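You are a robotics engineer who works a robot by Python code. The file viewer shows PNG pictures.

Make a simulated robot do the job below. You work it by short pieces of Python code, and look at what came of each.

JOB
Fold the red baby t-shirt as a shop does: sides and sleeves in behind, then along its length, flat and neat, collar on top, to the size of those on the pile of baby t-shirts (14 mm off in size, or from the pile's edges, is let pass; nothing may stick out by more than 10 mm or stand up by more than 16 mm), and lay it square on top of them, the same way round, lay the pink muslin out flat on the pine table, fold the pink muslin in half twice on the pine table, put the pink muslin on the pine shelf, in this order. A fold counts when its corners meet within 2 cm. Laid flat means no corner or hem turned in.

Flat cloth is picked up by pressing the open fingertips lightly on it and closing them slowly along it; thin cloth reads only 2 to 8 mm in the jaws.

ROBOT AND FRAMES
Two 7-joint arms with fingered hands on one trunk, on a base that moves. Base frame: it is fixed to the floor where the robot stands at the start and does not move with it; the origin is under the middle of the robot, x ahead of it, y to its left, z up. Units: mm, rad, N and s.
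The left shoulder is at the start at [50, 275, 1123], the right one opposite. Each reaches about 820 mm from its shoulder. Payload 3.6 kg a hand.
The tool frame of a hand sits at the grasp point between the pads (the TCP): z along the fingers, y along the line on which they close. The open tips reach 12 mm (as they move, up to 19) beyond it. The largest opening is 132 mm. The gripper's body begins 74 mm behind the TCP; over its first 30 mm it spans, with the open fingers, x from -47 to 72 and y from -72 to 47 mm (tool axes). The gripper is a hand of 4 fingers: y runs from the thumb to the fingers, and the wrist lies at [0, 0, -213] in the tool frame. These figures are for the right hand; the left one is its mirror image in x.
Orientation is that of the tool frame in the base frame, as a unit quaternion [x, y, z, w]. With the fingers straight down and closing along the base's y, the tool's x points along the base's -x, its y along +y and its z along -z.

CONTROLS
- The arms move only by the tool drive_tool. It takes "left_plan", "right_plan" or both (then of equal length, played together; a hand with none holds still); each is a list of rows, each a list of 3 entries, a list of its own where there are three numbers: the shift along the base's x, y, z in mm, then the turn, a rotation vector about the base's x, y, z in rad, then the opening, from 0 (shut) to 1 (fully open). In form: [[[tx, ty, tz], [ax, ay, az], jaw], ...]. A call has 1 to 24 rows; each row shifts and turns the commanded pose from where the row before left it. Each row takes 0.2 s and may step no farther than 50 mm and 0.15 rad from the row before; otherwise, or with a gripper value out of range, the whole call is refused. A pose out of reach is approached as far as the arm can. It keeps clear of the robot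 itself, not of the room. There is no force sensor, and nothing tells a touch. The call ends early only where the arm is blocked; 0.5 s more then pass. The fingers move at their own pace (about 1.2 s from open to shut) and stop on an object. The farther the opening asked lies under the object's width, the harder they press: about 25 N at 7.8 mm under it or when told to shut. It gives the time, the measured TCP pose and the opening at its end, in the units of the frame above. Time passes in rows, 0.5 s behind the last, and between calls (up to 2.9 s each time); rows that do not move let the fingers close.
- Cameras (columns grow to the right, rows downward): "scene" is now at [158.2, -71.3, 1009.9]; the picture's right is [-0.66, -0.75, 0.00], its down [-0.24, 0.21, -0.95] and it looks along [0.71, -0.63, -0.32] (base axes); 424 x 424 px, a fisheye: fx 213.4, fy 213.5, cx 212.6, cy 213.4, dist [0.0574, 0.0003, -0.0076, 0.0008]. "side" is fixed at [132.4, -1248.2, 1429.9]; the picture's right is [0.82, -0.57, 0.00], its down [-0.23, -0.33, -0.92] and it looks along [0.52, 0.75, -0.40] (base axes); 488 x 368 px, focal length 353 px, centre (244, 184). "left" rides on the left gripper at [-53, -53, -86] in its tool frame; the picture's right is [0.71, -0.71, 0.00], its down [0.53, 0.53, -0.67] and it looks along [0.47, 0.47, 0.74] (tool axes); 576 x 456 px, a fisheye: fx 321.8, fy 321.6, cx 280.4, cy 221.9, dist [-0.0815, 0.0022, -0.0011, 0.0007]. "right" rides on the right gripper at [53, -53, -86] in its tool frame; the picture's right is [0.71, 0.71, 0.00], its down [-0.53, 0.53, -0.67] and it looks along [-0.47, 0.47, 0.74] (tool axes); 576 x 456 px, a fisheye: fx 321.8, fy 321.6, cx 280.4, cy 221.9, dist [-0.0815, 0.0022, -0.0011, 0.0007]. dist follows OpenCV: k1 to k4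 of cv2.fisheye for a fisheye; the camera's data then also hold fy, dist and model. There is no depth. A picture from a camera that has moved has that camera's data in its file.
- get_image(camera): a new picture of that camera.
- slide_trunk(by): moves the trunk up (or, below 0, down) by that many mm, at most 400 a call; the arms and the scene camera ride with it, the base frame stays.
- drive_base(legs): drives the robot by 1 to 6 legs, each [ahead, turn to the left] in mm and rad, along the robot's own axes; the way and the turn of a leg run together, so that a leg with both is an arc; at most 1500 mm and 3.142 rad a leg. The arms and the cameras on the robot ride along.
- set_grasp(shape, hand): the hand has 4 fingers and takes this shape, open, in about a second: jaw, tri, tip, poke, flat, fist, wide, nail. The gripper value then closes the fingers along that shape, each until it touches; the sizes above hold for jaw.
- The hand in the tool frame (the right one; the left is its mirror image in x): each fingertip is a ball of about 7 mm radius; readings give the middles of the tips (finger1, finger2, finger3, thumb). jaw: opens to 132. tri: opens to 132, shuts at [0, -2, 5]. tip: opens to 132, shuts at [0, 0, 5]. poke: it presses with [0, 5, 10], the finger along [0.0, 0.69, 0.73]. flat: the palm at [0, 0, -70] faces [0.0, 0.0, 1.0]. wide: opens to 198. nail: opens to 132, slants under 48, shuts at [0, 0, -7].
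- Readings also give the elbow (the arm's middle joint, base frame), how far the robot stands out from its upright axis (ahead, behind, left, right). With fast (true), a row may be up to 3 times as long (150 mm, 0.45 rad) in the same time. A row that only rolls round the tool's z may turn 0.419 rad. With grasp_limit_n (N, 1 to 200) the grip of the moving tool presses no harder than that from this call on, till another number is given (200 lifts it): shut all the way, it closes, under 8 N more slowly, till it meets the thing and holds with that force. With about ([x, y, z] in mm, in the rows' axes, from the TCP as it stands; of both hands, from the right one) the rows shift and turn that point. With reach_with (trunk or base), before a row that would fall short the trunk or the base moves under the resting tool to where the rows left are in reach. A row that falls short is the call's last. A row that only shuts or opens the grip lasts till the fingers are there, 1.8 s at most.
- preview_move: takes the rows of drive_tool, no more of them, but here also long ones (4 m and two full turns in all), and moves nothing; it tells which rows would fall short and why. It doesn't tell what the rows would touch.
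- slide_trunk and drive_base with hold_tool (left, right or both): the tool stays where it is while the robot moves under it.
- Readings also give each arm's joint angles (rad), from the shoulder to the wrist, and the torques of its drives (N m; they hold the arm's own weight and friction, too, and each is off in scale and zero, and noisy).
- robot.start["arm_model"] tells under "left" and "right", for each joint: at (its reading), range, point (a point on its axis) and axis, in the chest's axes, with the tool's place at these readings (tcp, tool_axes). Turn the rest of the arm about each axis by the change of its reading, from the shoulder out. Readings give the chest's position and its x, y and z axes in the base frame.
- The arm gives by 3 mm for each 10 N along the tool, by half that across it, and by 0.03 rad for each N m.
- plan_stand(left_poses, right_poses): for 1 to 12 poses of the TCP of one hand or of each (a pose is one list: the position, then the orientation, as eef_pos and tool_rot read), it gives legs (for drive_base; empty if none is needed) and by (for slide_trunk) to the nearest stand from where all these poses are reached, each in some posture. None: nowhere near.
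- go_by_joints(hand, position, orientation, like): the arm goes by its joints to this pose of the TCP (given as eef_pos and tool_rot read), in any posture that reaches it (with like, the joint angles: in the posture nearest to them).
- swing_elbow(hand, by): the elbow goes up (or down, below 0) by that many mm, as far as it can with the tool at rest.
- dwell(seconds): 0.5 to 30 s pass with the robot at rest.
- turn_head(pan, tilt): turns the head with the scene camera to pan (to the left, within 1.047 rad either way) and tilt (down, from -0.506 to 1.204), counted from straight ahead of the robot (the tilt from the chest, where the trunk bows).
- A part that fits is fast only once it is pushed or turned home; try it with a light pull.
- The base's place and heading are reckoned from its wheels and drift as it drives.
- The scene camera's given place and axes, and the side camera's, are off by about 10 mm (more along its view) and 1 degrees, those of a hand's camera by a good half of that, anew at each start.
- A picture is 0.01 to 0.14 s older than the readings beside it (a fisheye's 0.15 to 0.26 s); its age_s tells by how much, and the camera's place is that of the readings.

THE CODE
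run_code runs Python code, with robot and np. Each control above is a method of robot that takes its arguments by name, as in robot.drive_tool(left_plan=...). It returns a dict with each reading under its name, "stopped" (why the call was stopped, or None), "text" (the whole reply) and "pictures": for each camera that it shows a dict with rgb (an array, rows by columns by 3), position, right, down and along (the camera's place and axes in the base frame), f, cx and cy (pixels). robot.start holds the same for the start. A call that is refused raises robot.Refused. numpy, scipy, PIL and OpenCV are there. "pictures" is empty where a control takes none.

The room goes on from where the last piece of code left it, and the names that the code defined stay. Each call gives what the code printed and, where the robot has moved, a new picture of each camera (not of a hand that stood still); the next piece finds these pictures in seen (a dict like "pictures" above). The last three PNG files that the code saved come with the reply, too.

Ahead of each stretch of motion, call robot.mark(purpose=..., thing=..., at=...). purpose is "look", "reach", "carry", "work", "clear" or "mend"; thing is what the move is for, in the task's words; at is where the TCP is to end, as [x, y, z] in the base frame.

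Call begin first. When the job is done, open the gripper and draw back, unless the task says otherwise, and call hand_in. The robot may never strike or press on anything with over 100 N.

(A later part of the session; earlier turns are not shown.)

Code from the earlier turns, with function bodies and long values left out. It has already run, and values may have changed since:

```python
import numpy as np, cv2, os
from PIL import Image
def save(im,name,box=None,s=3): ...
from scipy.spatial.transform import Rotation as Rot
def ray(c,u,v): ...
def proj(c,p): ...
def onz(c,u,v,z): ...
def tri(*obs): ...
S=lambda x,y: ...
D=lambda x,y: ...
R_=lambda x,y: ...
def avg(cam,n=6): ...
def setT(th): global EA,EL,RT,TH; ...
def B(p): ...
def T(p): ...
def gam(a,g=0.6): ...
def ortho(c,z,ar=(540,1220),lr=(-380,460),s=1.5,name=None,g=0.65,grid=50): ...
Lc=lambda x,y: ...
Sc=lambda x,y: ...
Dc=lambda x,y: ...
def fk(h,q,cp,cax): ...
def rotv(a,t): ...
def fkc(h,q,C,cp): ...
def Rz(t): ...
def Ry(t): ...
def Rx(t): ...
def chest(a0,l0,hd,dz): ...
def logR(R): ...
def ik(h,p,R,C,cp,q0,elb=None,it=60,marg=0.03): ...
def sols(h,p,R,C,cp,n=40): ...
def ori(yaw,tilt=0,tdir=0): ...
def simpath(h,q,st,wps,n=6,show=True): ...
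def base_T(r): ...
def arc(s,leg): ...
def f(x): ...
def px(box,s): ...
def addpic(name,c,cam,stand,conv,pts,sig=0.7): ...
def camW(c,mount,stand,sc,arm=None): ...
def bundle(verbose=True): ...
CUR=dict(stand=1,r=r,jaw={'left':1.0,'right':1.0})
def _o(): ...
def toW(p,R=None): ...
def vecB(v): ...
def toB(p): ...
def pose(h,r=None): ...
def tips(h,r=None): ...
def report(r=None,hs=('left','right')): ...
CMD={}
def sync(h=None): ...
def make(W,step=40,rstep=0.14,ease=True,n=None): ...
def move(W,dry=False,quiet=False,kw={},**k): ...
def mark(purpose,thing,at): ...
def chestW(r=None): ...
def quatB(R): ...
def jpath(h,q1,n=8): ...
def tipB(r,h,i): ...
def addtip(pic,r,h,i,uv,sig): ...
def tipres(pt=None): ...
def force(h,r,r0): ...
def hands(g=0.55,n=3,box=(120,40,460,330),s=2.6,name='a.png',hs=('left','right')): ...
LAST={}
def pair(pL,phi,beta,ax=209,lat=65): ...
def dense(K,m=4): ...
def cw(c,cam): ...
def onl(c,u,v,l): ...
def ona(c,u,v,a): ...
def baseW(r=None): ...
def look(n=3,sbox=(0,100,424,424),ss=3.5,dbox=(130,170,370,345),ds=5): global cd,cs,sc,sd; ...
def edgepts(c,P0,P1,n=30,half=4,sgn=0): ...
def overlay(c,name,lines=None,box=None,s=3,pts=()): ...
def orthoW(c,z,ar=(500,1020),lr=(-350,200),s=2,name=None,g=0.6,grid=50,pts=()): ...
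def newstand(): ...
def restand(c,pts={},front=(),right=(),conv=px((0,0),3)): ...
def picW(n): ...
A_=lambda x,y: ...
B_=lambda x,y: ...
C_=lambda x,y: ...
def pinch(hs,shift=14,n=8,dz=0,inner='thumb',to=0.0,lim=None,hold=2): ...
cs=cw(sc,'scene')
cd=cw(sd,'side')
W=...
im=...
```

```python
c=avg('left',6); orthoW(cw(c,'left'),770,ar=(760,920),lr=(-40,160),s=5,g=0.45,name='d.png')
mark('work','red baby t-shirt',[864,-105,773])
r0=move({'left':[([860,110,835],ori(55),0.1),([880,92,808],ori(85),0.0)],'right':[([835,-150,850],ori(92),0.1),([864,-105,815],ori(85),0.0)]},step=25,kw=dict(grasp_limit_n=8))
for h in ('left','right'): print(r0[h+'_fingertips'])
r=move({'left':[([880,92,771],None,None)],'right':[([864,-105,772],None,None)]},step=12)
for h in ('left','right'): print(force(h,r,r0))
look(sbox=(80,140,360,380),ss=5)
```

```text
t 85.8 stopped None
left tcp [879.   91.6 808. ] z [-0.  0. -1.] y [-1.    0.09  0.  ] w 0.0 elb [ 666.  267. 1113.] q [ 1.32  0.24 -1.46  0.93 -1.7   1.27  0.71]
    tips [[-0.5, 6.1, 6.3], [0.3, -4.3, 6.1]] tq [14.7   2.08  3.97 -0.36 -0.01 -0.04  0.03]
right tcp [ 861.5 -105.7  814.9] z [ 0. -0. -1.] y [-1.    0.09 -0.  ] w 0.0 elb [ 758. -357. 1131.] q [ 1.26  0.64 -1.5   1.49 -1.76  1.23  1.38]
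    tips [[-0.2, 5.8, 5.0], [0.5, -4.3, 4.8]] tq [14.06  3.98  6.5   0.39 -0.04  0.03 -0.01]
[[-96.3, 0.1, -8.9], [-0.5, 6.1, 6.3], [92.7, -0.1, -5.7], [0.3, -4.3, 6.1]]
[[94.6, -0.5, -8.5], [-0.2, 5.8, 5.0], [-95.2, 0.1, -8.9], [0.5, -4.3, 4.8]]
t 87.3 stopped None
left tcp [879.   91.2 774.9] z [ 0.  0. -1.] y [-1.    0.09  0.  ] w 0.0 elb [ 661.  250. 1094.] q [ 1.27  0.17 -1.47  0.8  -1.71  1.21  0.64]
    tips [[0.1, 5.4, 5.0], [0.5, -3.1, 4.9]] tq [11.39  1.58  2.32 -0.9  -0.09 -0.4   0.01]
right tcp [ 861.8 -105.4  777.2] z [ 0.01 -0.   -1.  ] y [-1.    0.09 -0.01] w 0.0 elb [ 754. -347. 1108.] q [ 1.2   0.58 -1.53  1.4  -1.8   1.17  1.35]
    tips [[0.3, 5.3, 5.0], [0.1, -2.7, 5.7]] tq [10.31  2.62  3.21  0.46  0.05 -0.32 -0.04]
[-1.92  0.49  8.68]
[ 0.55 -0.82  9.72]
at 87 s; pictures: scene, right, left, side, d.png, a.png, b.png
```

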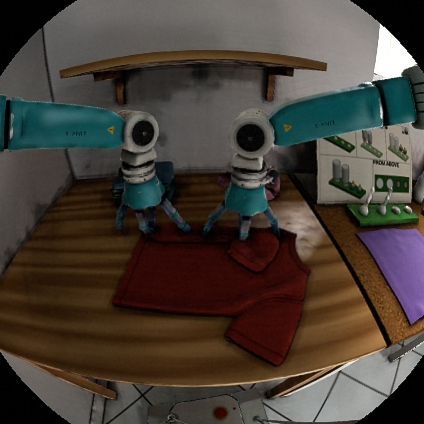

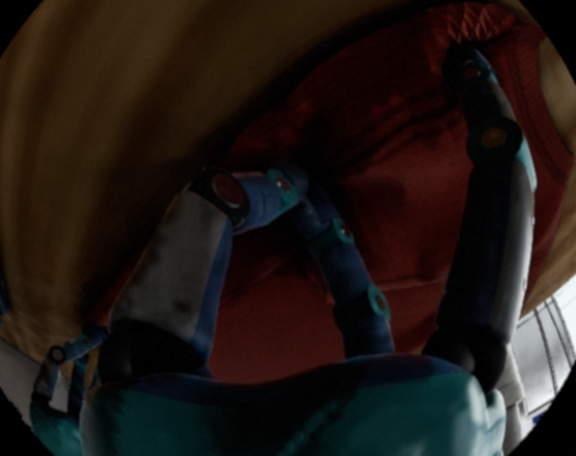

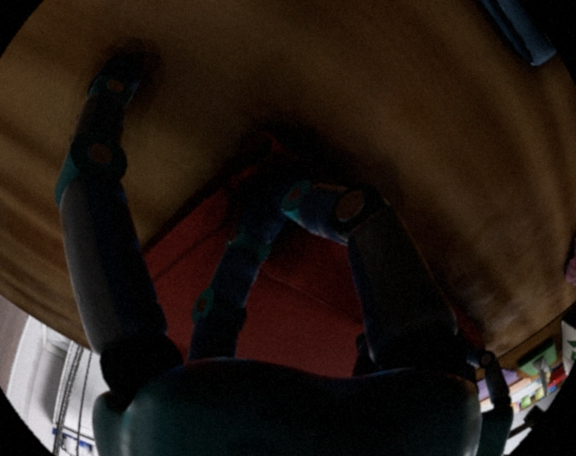

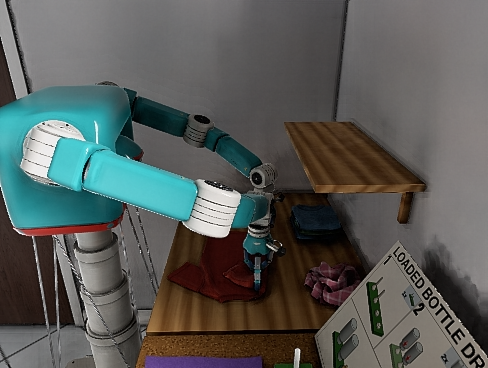

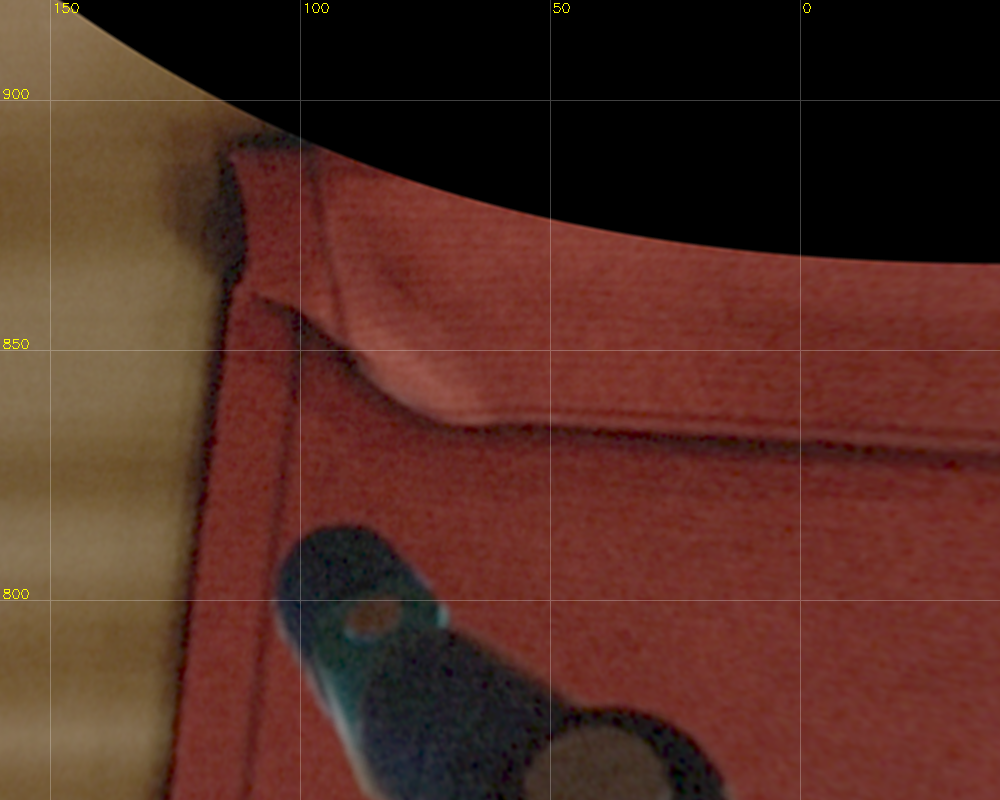

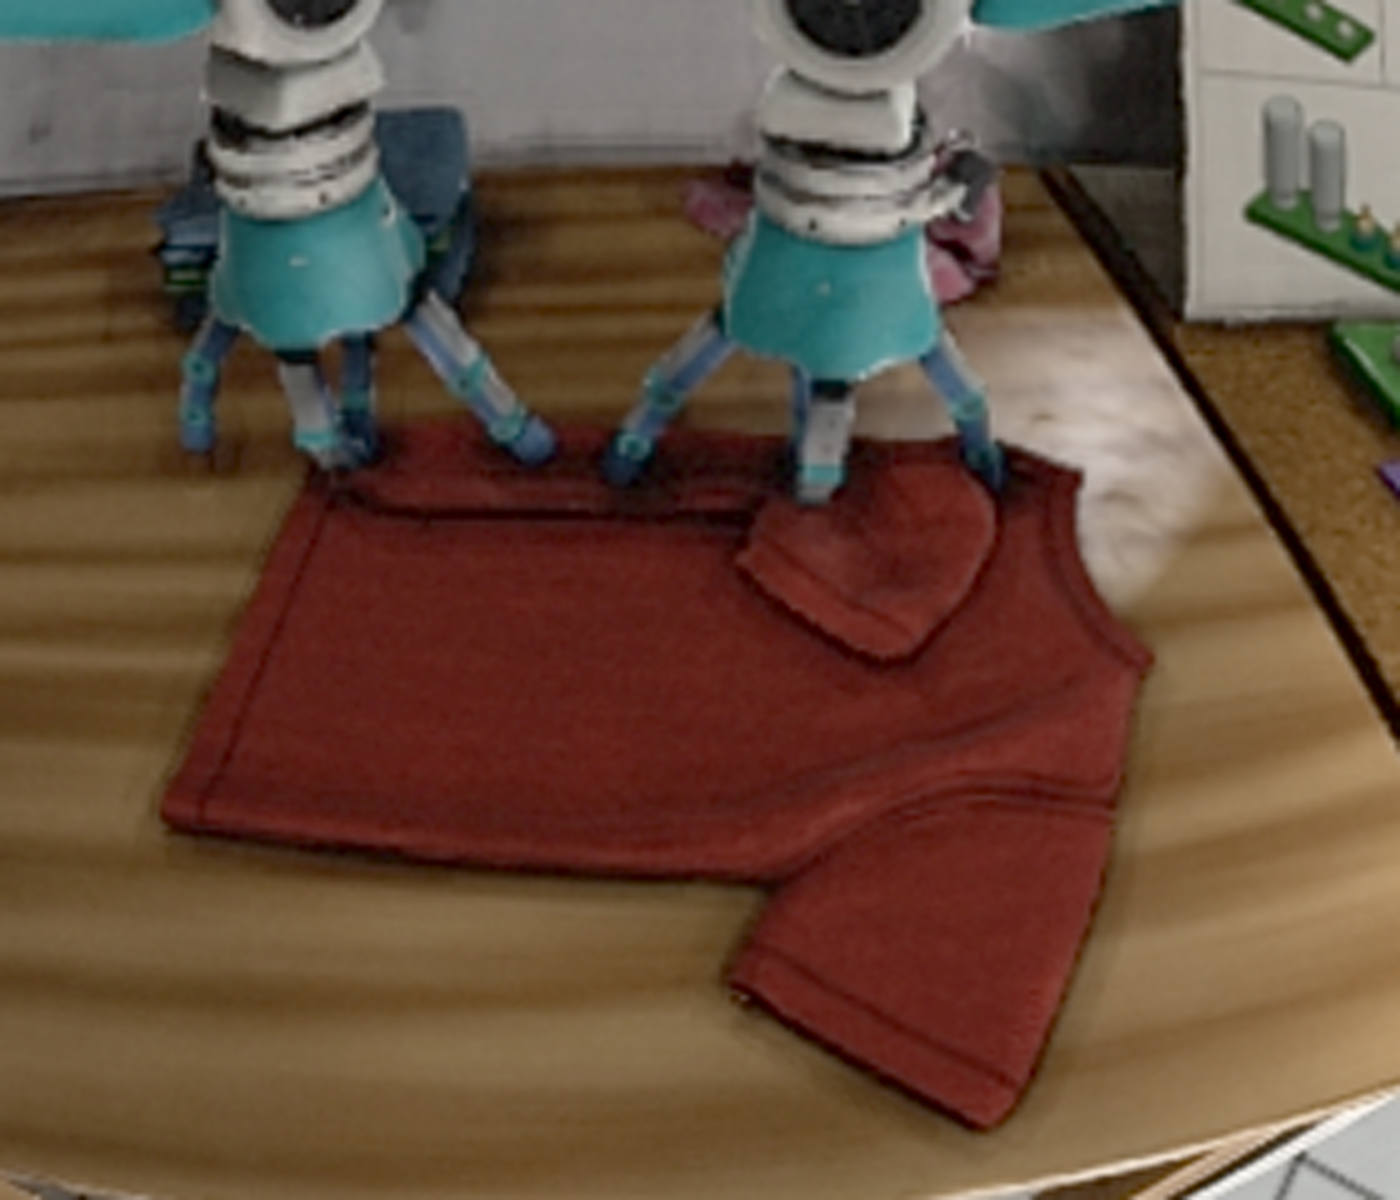

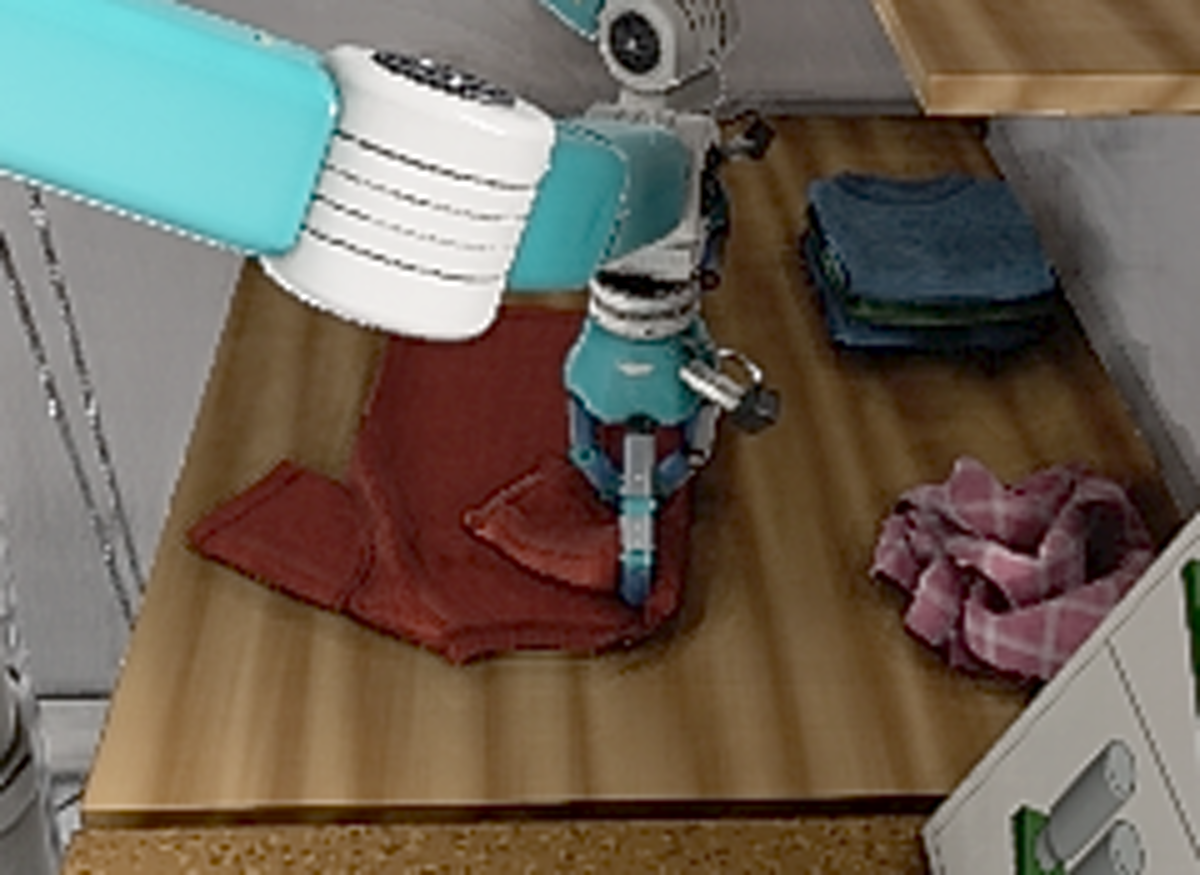

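```python
mark('clear','red baby t-shirt',[830,-150,850])
r=move({'left':[([880,92,795],None,None),([845,120,845],ori(70),0.1)],'right':[([864,-105,800],None,None),([815,-160,855],ori(90),0.1)]},step=22)
look(n=6,sbox=(80,140,360,380),ss=5)
im=np.hstack([orthoW(cs,770,ar=(560,1000),lr=(-300,180),s=2,g=0.5),orthoW(cd,770,ar=(560,1000),lr=(-300,180),s=2,g=0.5)]); Image.fromarray(im).save('c.png')
```

```text
t 89.1 stopped None
left tcp [844.5 119.4 845. ] z [ 0.  0. -1.] y [-0.94  0.34 -0.  ] w 12.9 elb [ 661.  330. 1140.] q [ 1.34  0.45 -1.46  1.31 -1.7   1.3   0.62]
    tips [[0.3, 13.2, 5.3], [0.4, -13.5, 4.5]] tq [14.05  2.84  4.99 -0.54  0.03  0.05  0.01]
right tcp [ 812.6 -160.8  854.6] z [ 0. -0. -1.] y [-1.  0. -0.] w 14.4 elb [ 745. -426. 1166.] q [ 1.27  0.89 -1.51  1.86 -1.77  1.25  1.43]
    tips [[0.2, 13.1, 4.8], [0.2, -13.1, 5.4]] tq [12.39  4.6   6.22  0.59  0.18  0.21  0.  ]
at 89 s; pictures: scene, right, left, side, a.png, b.png, c.png
```

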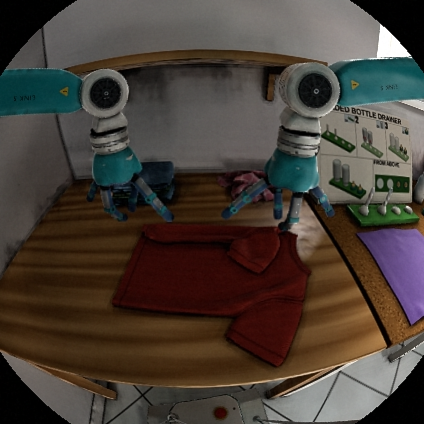

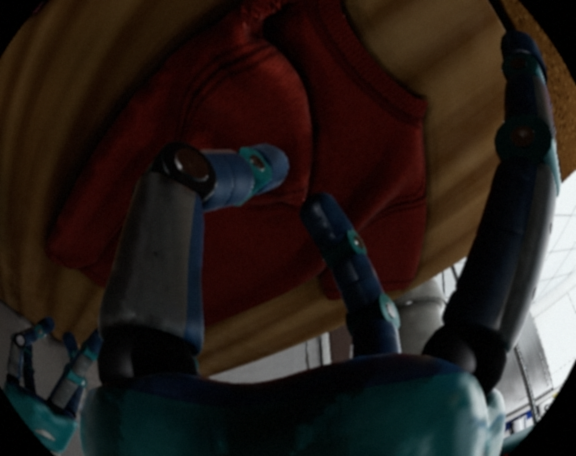

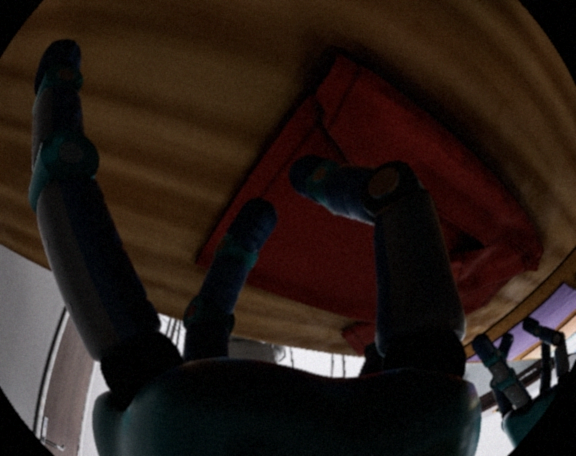

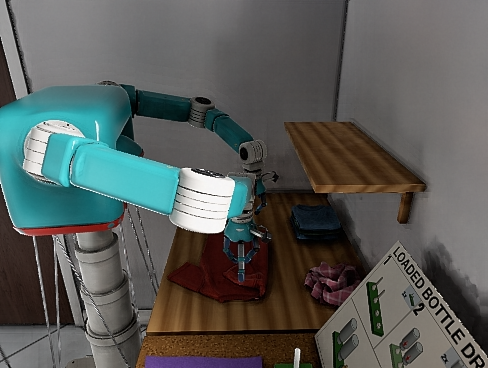

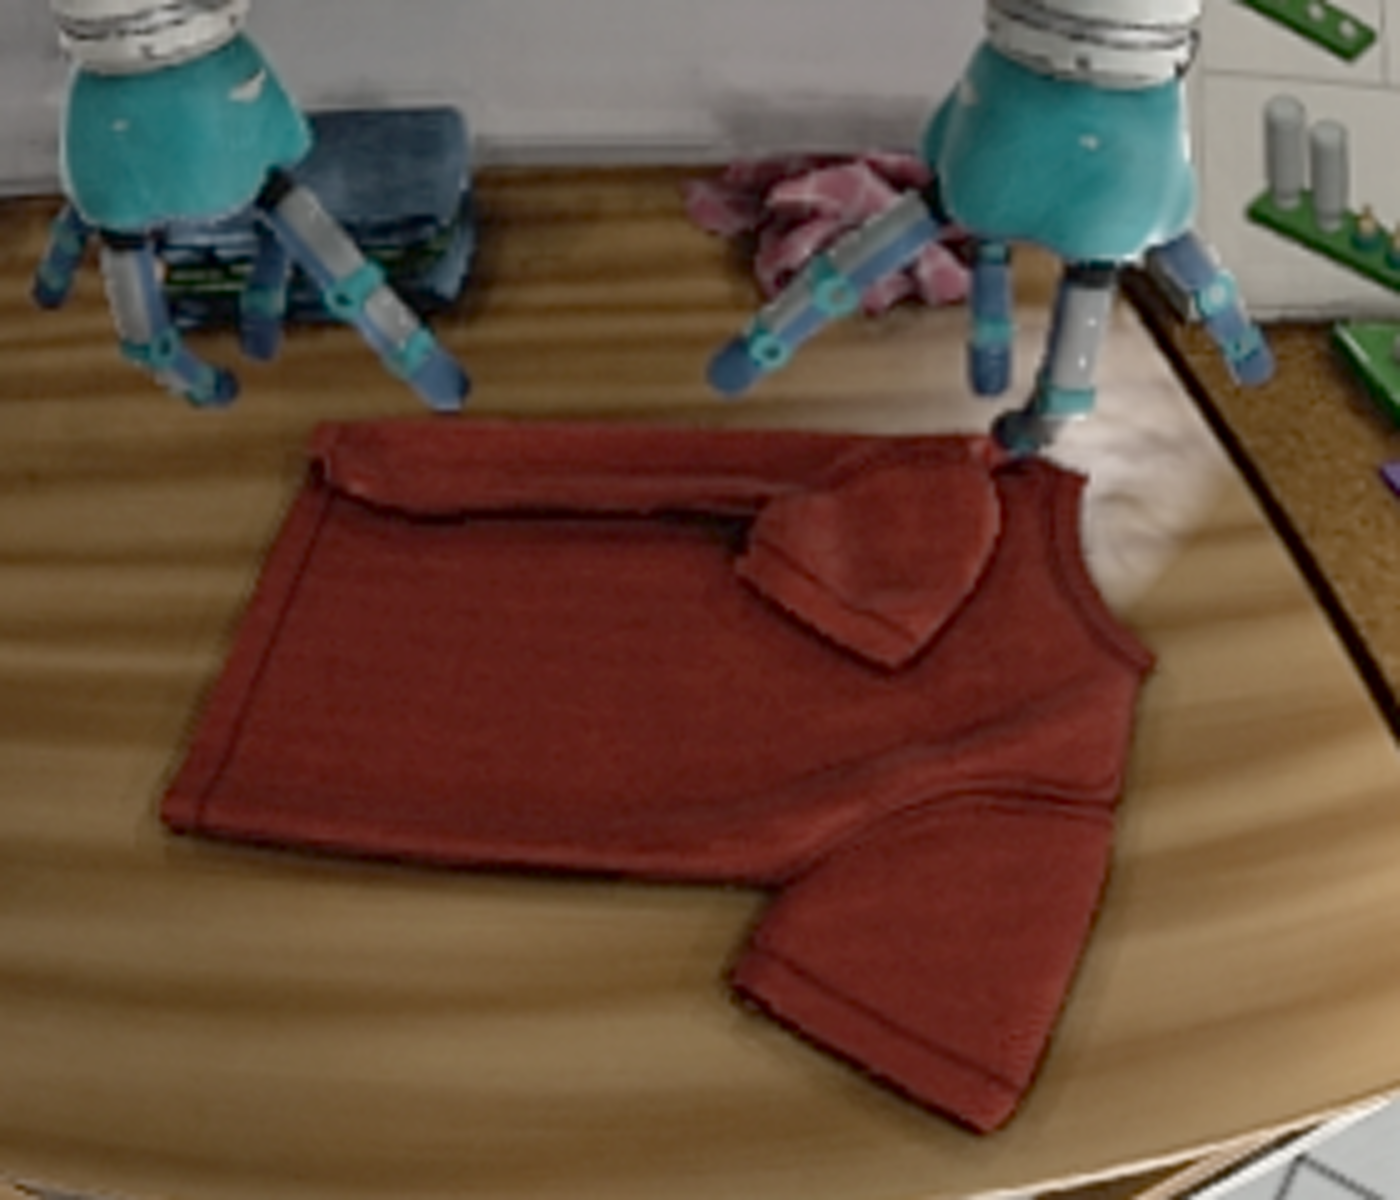

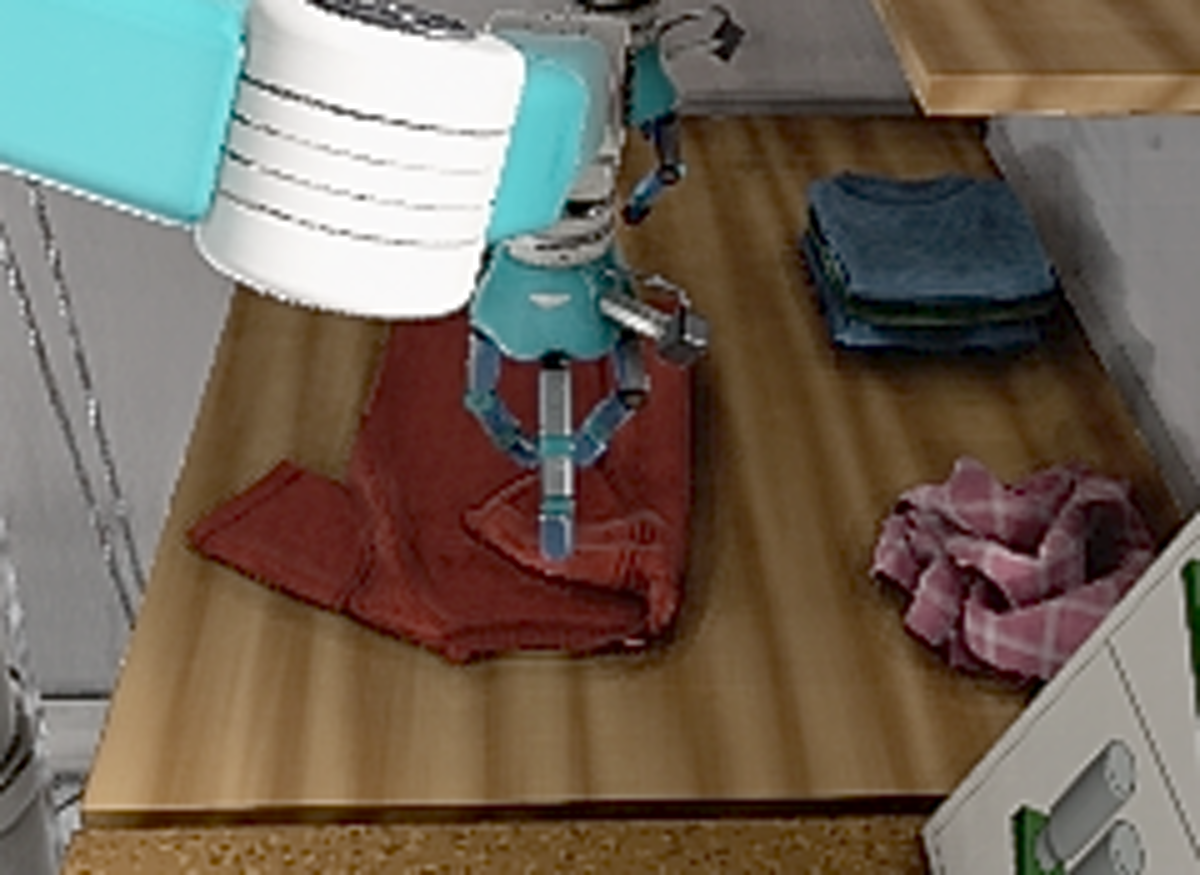

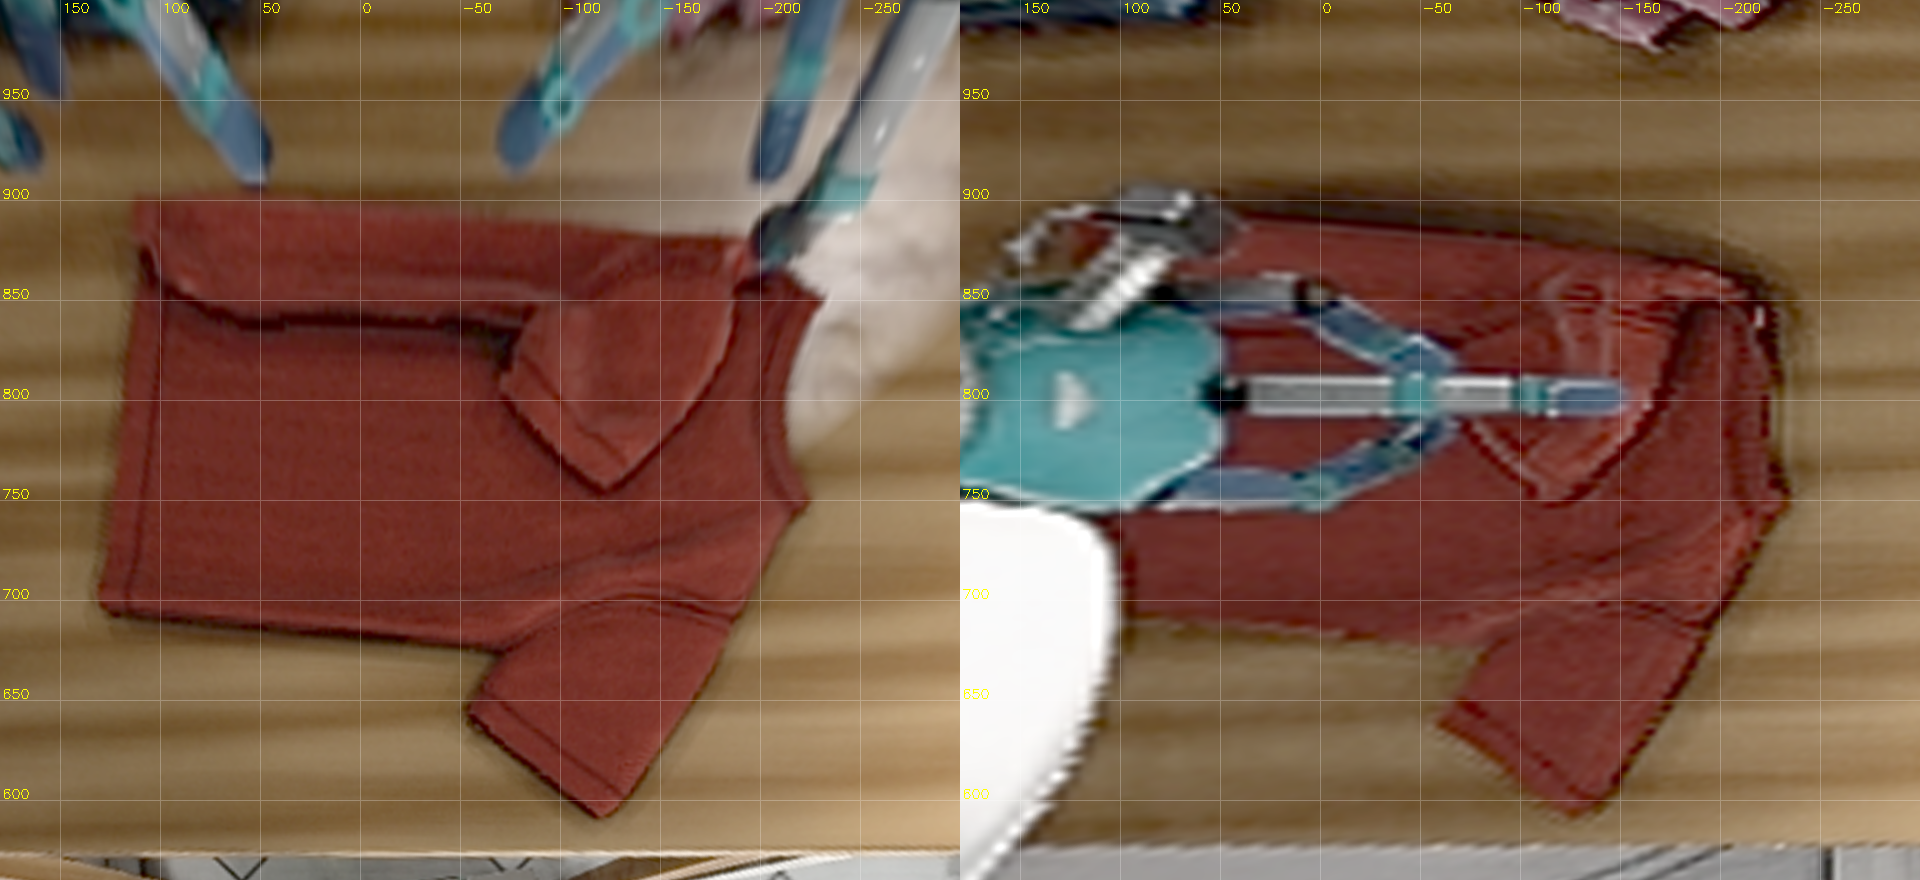

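```python
def vline(*obs):
    A=[];b=[]
    for c,u,v in obs:
        d=ray(c,u,v); n=np.array([-d[1],d[0]]); n/=np.linalg.norm(n); A.append(n); b.append(n@c['position'][:2])
    return np.linalg.lstsq(np.array(A),np.array(b),rcond=None)[0]
print('corner',vline((picW('scene1'),*px((0,40),4)(430,300)),(picW('scene1'),*px((0,40),4)(400,60)),(picW('side0'),*px((130,100),4)(826,30)),(picW('side0'),*px((130,100),4)(821,80))))
def elbows(h,wps):
    C,cp=chestW(); q=np.array(CUR['r'][h+'_joint angles']); x,R,_,_=fkc(h,q,C,cp)
    for p,Rt in wps:
        p=np.array(p,float); rv=logR(Rt@R.T); worst=0
        for k in range(1,7): q,e,pts=ik(h,x+(p-x)*k/6,Rot.from_rotvec(rv*k/6).as_matrix()@R,C,cp,q,it=25); worst=max(worst,e)
        x,R=p,Rt; print(h[0],p.round(),'err %.0f'%worst,'elb',pts[3].round(),'wr',pts[5].round(),q)
elbows('left',[([711,109,810],ori(41)),([711,109,772],ori(41)),([745,100,805],ori(80)),([768,97,786],ori(110))])
elbows('right',[([619,-117,810],ori(99)),([619,-117,772],ori(99)),([720,-122,870],ori(86)),([817,-130,797],ori(73))])
move({'left':[([711,109,805],ori(41),0.21)],'right':[([619,-117,805],ori(99),0.21)]},dry=True)
```

```text
corner [1188.27  458.52]
l [711. 109. 810.] err 0 elb [ 643.  371. 1128.] wr [ 711.  109. 1025.] [ 1.27  0.58 -1.6   1.84 -1.9   1.24  0.56]
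l [711. 109. 772.] err 0 elb [ 639.  364. 1105.] wr [711. 109. 987.] [ 1.21  0.53 -1.64  1.76 -1.96  1.19  0.54]
l [745. 100. 805.] err 0 elb [ 643.  357. 1107.] wr [ 745.  100. 1020.] [ 1.22  0.51 -1.51  1.68 -1.9   1.3   1.12]
l [768.  97. 786.] err 0 elb [ 640.  343. 1085.] wr [ 768.   97. 1001.] [ 1.16  0.45 -1.45  1.54 -1.93  1.31  1.54]
r [ 619. -117.  810.] err 0 elb [ 745. -368. 1095.] wr [ 619. -117. 1025.] [ 1.15  0.63 -1.67  2.28 -2.16  1.38  1.97]
r [ 619. -117.  772.] err 0 elb [ 737. -367. 1073.] wr [ 619. -117.  987.] [ 1.08  0.6  -1.73  2.19 -2.24  1.33  1.94]
r [ 720. -122.  870.] err 0 elb [ 753. -401. 1156.] wr [ 720. -122. 1085.] [ 1.28  0.79 -1.5   2.13 -1.86  1.35  1.86]
r [ 817. -130.  797.] err 0 elb [ 748. -390. 1120.] wr [ 817. -130. 1012.] [ 1.18  0.72 -1.51  1.68 -1.86  1.22  1.71]
rows 7
every row is in reach
left fingertips at the last pose, as now bent (base frame): [[744.0, -301.0, 815.0], [647.0, -300.0, 800.0], [557.0, -323.0, 811.0], [650.0, -325.0, 800.0]]
right fingertips at the last pose, as now bent (base frame): [[402.0, -534.0, 815.0], [432.0, -441.0, 800.0], [485.0, -360.0, 815.0], [455.0, -452.0, 800.0]]
at 89 s; pictures: scene, side
```

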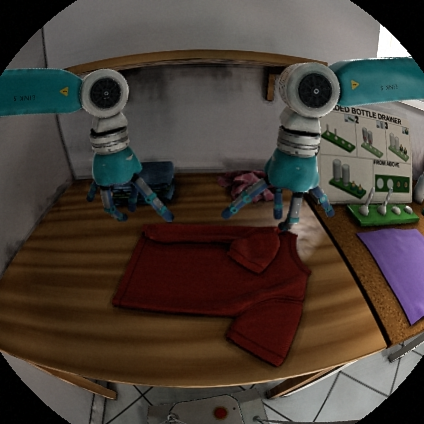

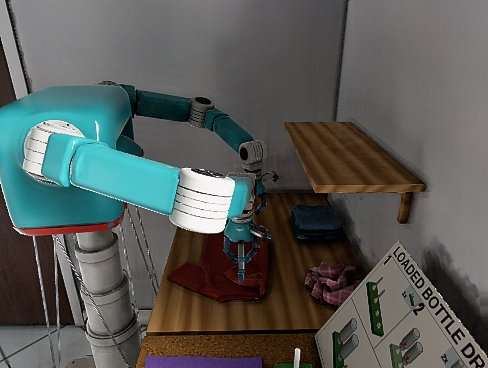

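```python
mark('reach','red baby t-shirt',[712,109,772])
r=move({'left':[([770,112,825],ori(55),0.2),([712,109,800],ori(43),0.22)],'right':[([700,-135,838],ori(95),0.2),([620,-117,803],ori(99),0.22)]},step=38)
def closeup(hs=('left','right'),z=764,half=70,s=6,name='a.png',n=6,g=0.45,ctr=None):
    out=[]
    for h in hs:
        c=avg(h,n); LAST[h]=c; p=pose(h)[0] if ctr is None else ctr[h]
        out.append(orthoW(cw(c,h),z,ar=(p[0]-half,p[0]+half),lr=(p[1]-half,p[1]+half),s=s,g=g,grid=20,pts=tips(h)[[1,3]]))
    m=min(o.shape[0] for o in out); Image.fromarray(np.hstack([o[:m] for o in out])).save(name)
closeup()
```

```text
t 91.5 stopped None
left tcp [711.1 108.6 800.9] z [ 0.01 -0.   -1.  ] y [-0.68  0.73 -0.01] w 28.8 elb [ 642.  370. 1120.] q [ 1.25  0.56 -1.61  1.83 -1.92  1.23  0.6 ]
    tips [[-0.8, 21.0, 5.3], [-0.3, -20.6, 4.3]] tq [11.94  2.3   4.77  0.42 -0.03 -0.06  0.02]
right tcp [ 618.3 -117.8  802.5] z [-0. -0. -1.] y [-0.99 -0.15  0.  ] w 30.0 elb [ 743. -368. 1089.] q [ 1.13  0.62 -1.68  2.26 -2.18  1.38  1.97]
    tips [[0.2, 20.9, 5.1], [0.1, -20.8, 5.3]] tq [10.41  2.88  5.43  1.72  0.12  0.09 -0.07]
at 92 s; pictures: scene, right, left, side, a.png
```

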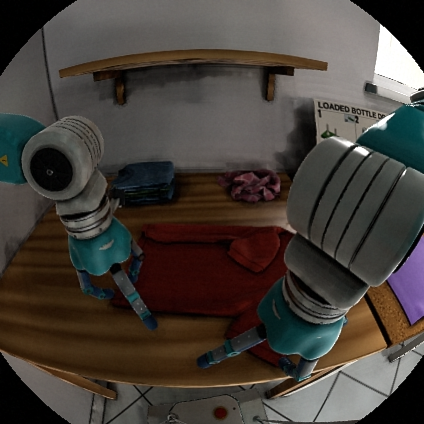

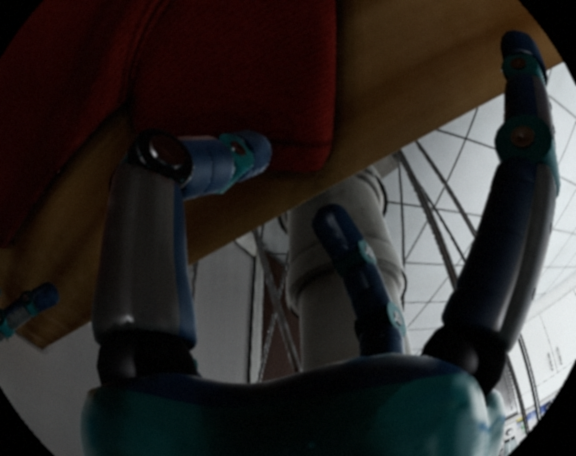

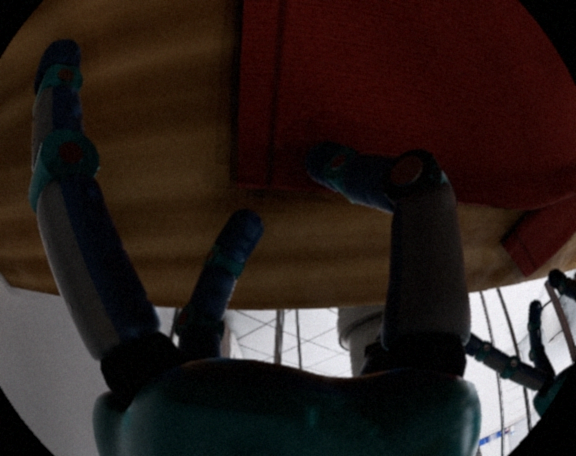

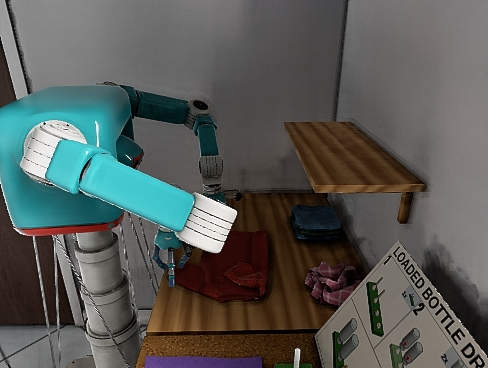

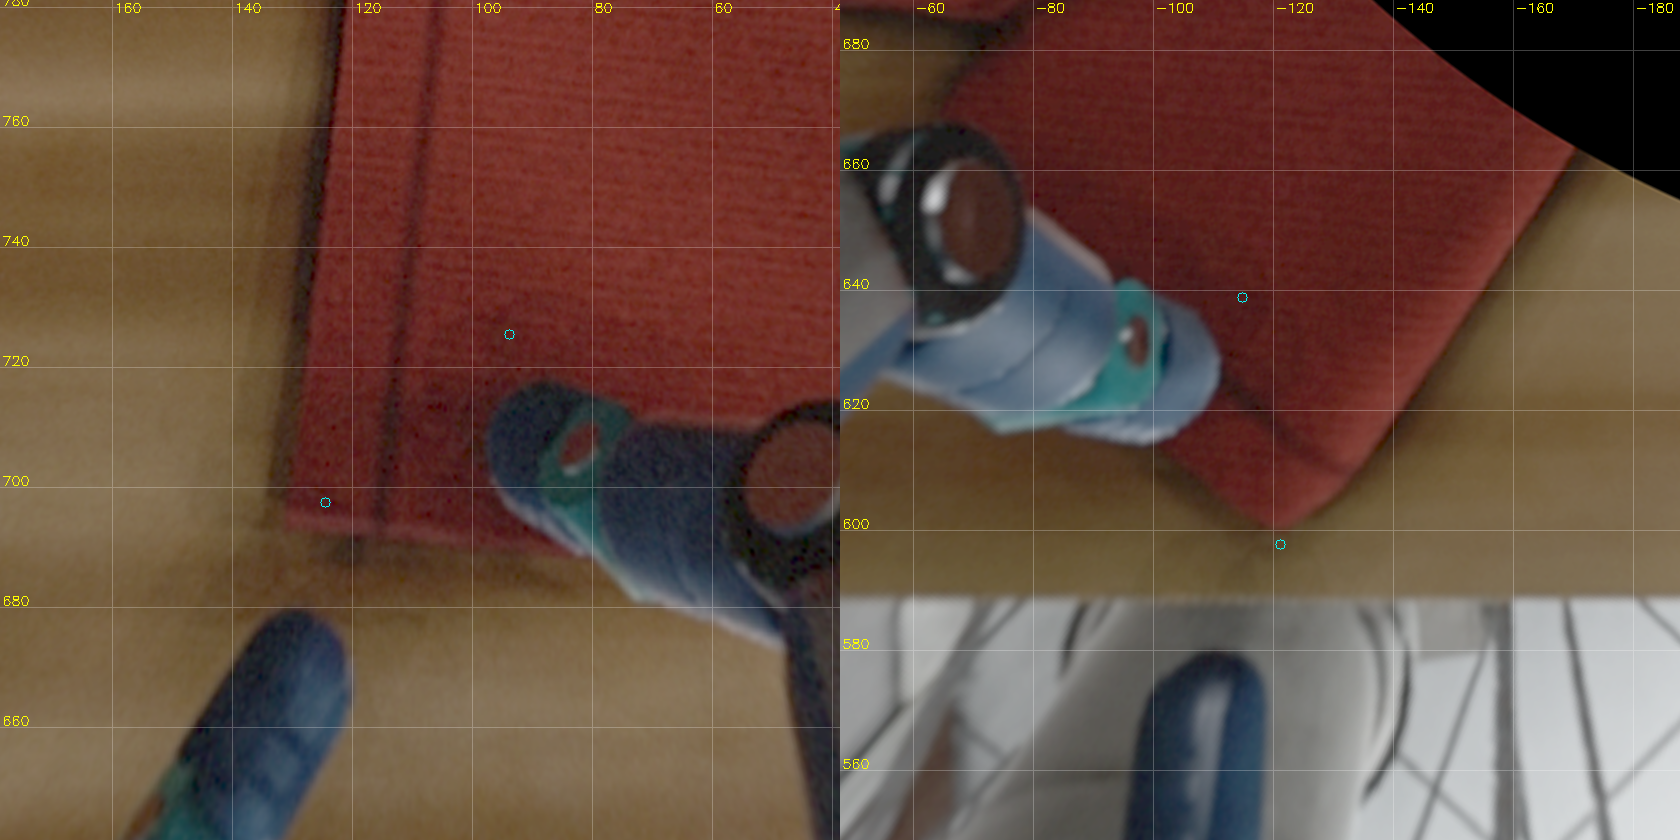

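```python
r0=move({'left':[([713,108.5,784],None,None)],'right':[([632.5,-116.5,786],None,None)]},step=12,quiet=True)
r=move({'left':[([713,108.5,770],None,None)],'right':[([632.5,-116.5,773],None,None)]},step=6)
for h in ('left','right'): print(force(h,r,r0))
hands(g=0.45,name='b.png')
```

```text
t 93.4 stopped None
left tcp [712.1 108.1 772.4] z [ 0.01 -0.   -1.  ] y [-0.68  0.73 -0.01] w 29.4 elb [ 638.  364. 1103.] q [ 1.21  0.53 -1.64  1.76 -1.97  1.19  0.58]
    tips [[-0.1, 19.9, 4.8], [-0.3, -20.6, 4.3]] tq [10.27  2.42  3.44  0.64 -0.08 -0.21  0.09]
right tcp [ 630.9 -117.4  773.8] z [-0. -0. -1.] y [-0.99 -0.15  0.  ] w 30.3 elb [ 738. -371. 1077.] q [ 1.09  0.61 -1.71  2.16 -2.21  1.32  1.9 ]
    tips [[0.2, 20.9, 5.1], [0.1, -20.8, 5.3]] tq [9.14 1.97 4.46 1.96 0.   0.03 0.  ]
[ 0.85 -0.38  2.86]
[ 1.63 -0.84  3.62]
at 93 s; pictures: scene, right, left, side, b.png
```

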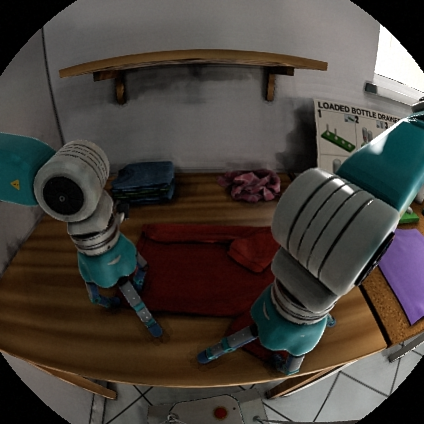

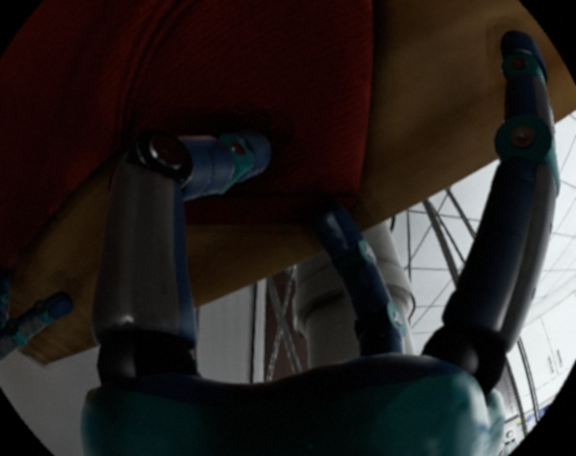

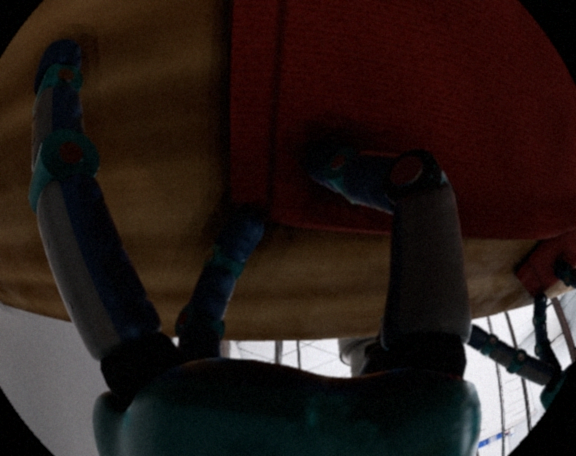

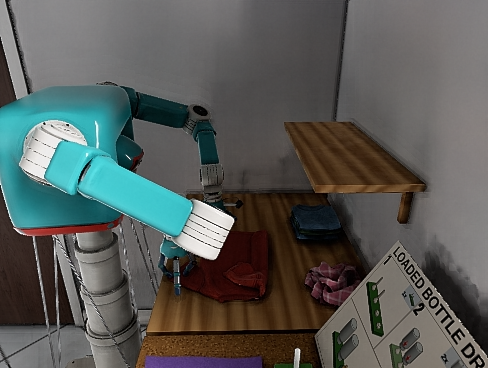

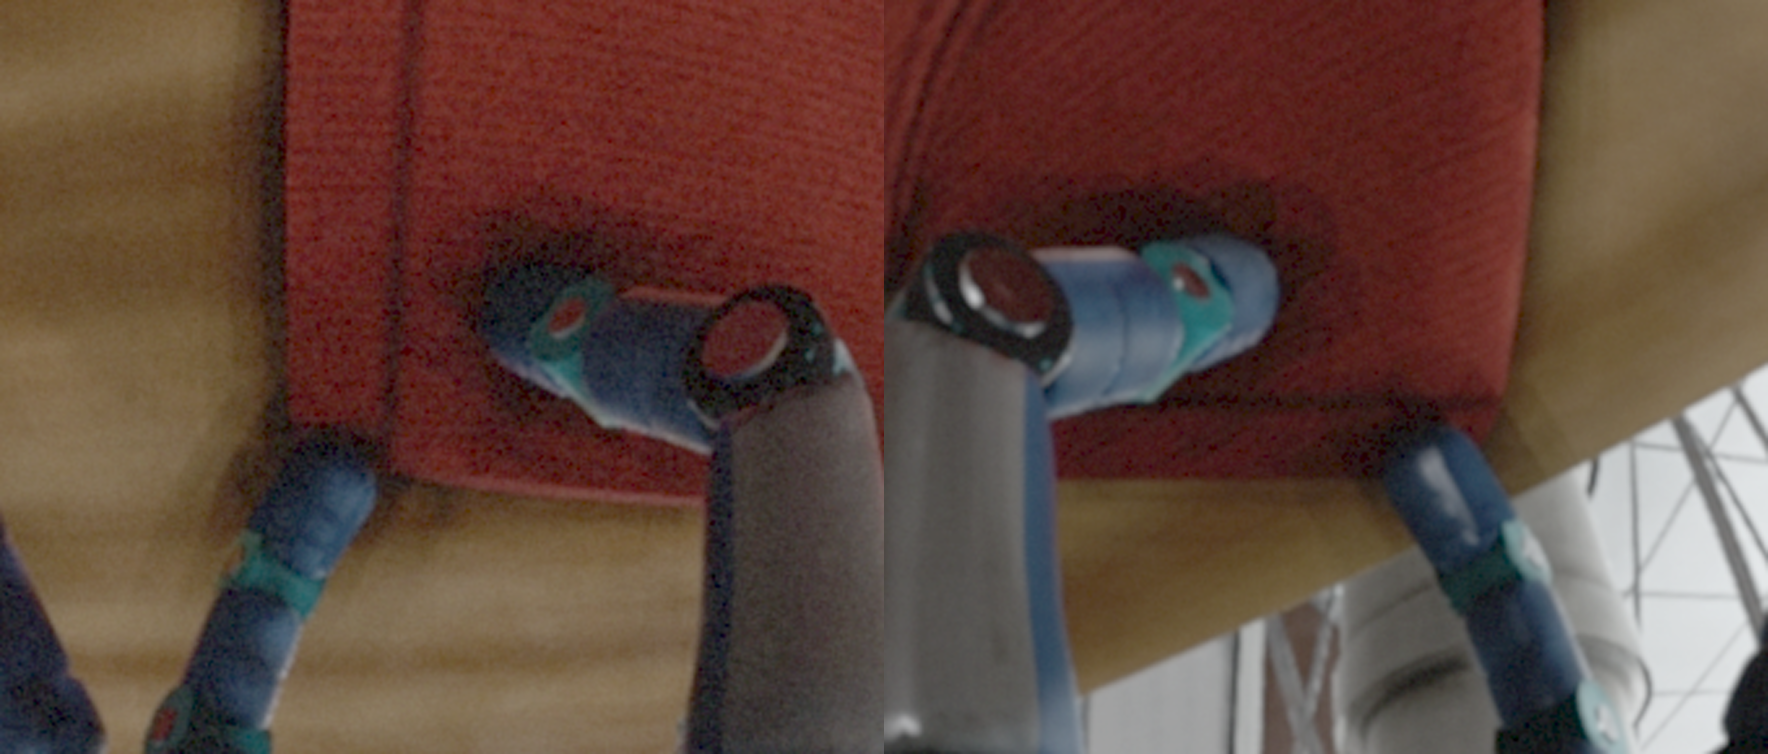

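```python
r=pinch(('left','right'),shift=11,n=7,dz=-0.7,lim=8)
mark('work','red baby t-shirt',[770,97,788])
pL,pR=CMD['left'][0],CMD['right'][0]
r=move({'left':[(pL+[3,0,12],None,None)],'right':[(pR+[8,0,36],None,None)]},step=14)
hands(g=0.45,name='b.png')
```

```text
t 95.6 stopped None
left tcp [719.5  99.5 770.5] z [ 0. -0. -1.] y [-0.68  0.73 -0.  ] w 11.4 elb [ 641.  354. 1100.] q [ 1.21  0.5  -1.63  1.72 -1.95  1.19  0.56]
    tips [[0.3, 5.5, 1.9], [0.2, -7.7, 2.3]] tq [11.5   2.69  4.12  0.69 -0.05 -0.15  0.04]
right tcp [ 642.1 -115.8  772. ] z [-0. -0. -1.] y [-0.99 -0.15  0.  ] w 11.4 elb [ 738. -372. 1079.] q [ 1.1   0.62 -1.7   2.13 -2.19  1.31  1.86]
    tips [[-0.4, 4.9, 1.0], [0.3, -7.9, 2.2]] tq [ 9.92  2.53  5.11  2.21  0.09  0.13 -0.02]
[[-74.9, 0.0, 3.4], [0.3, 5.5, 1.9], [81.9, 0.0, 0.6], [0.2, -7.7, 2.3]]
[[75.0, 0.0, 3.9], [-0.4, 4.9, 1.0], [-75.7, 0.1, 4.4], [0.3, -7.9, 2.2]]
t 97.1 stopped None
left tcp [722.9 100.1 781.4] z [ 0. -0. -1.] y [-0.68  0.73 -0.  ] w 9.0 elb [ 643.  357. 1107.] q [ 1.23  0.51 -1.62  1.73 -1.93  1.21  0.56]
    tips [[0.3, 5.5, 1.9], [0.2, -7.7, 2.3]] tq [11.73  2.41  4.62  0.61 -0.07 -0.09  0.06]
right tcp [ 650.  -115.2  808. ] z [-0. -0. -1.] y [-0.99 -0.15  0.  ] w 9.9 elb [ 747. -374. 1105.] q [ 1.17  0.66 -1.65  2.2  -2.1   1.33  1.87]
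    tips [[0.3, 4.4, 1.8], [0.3, -7.9, 2.2]] tq [10.36  1.96  5.47  1.63  0.08  0.08 -0.01]
at 98 s; pictures: scene, right, left, side, b.png
```

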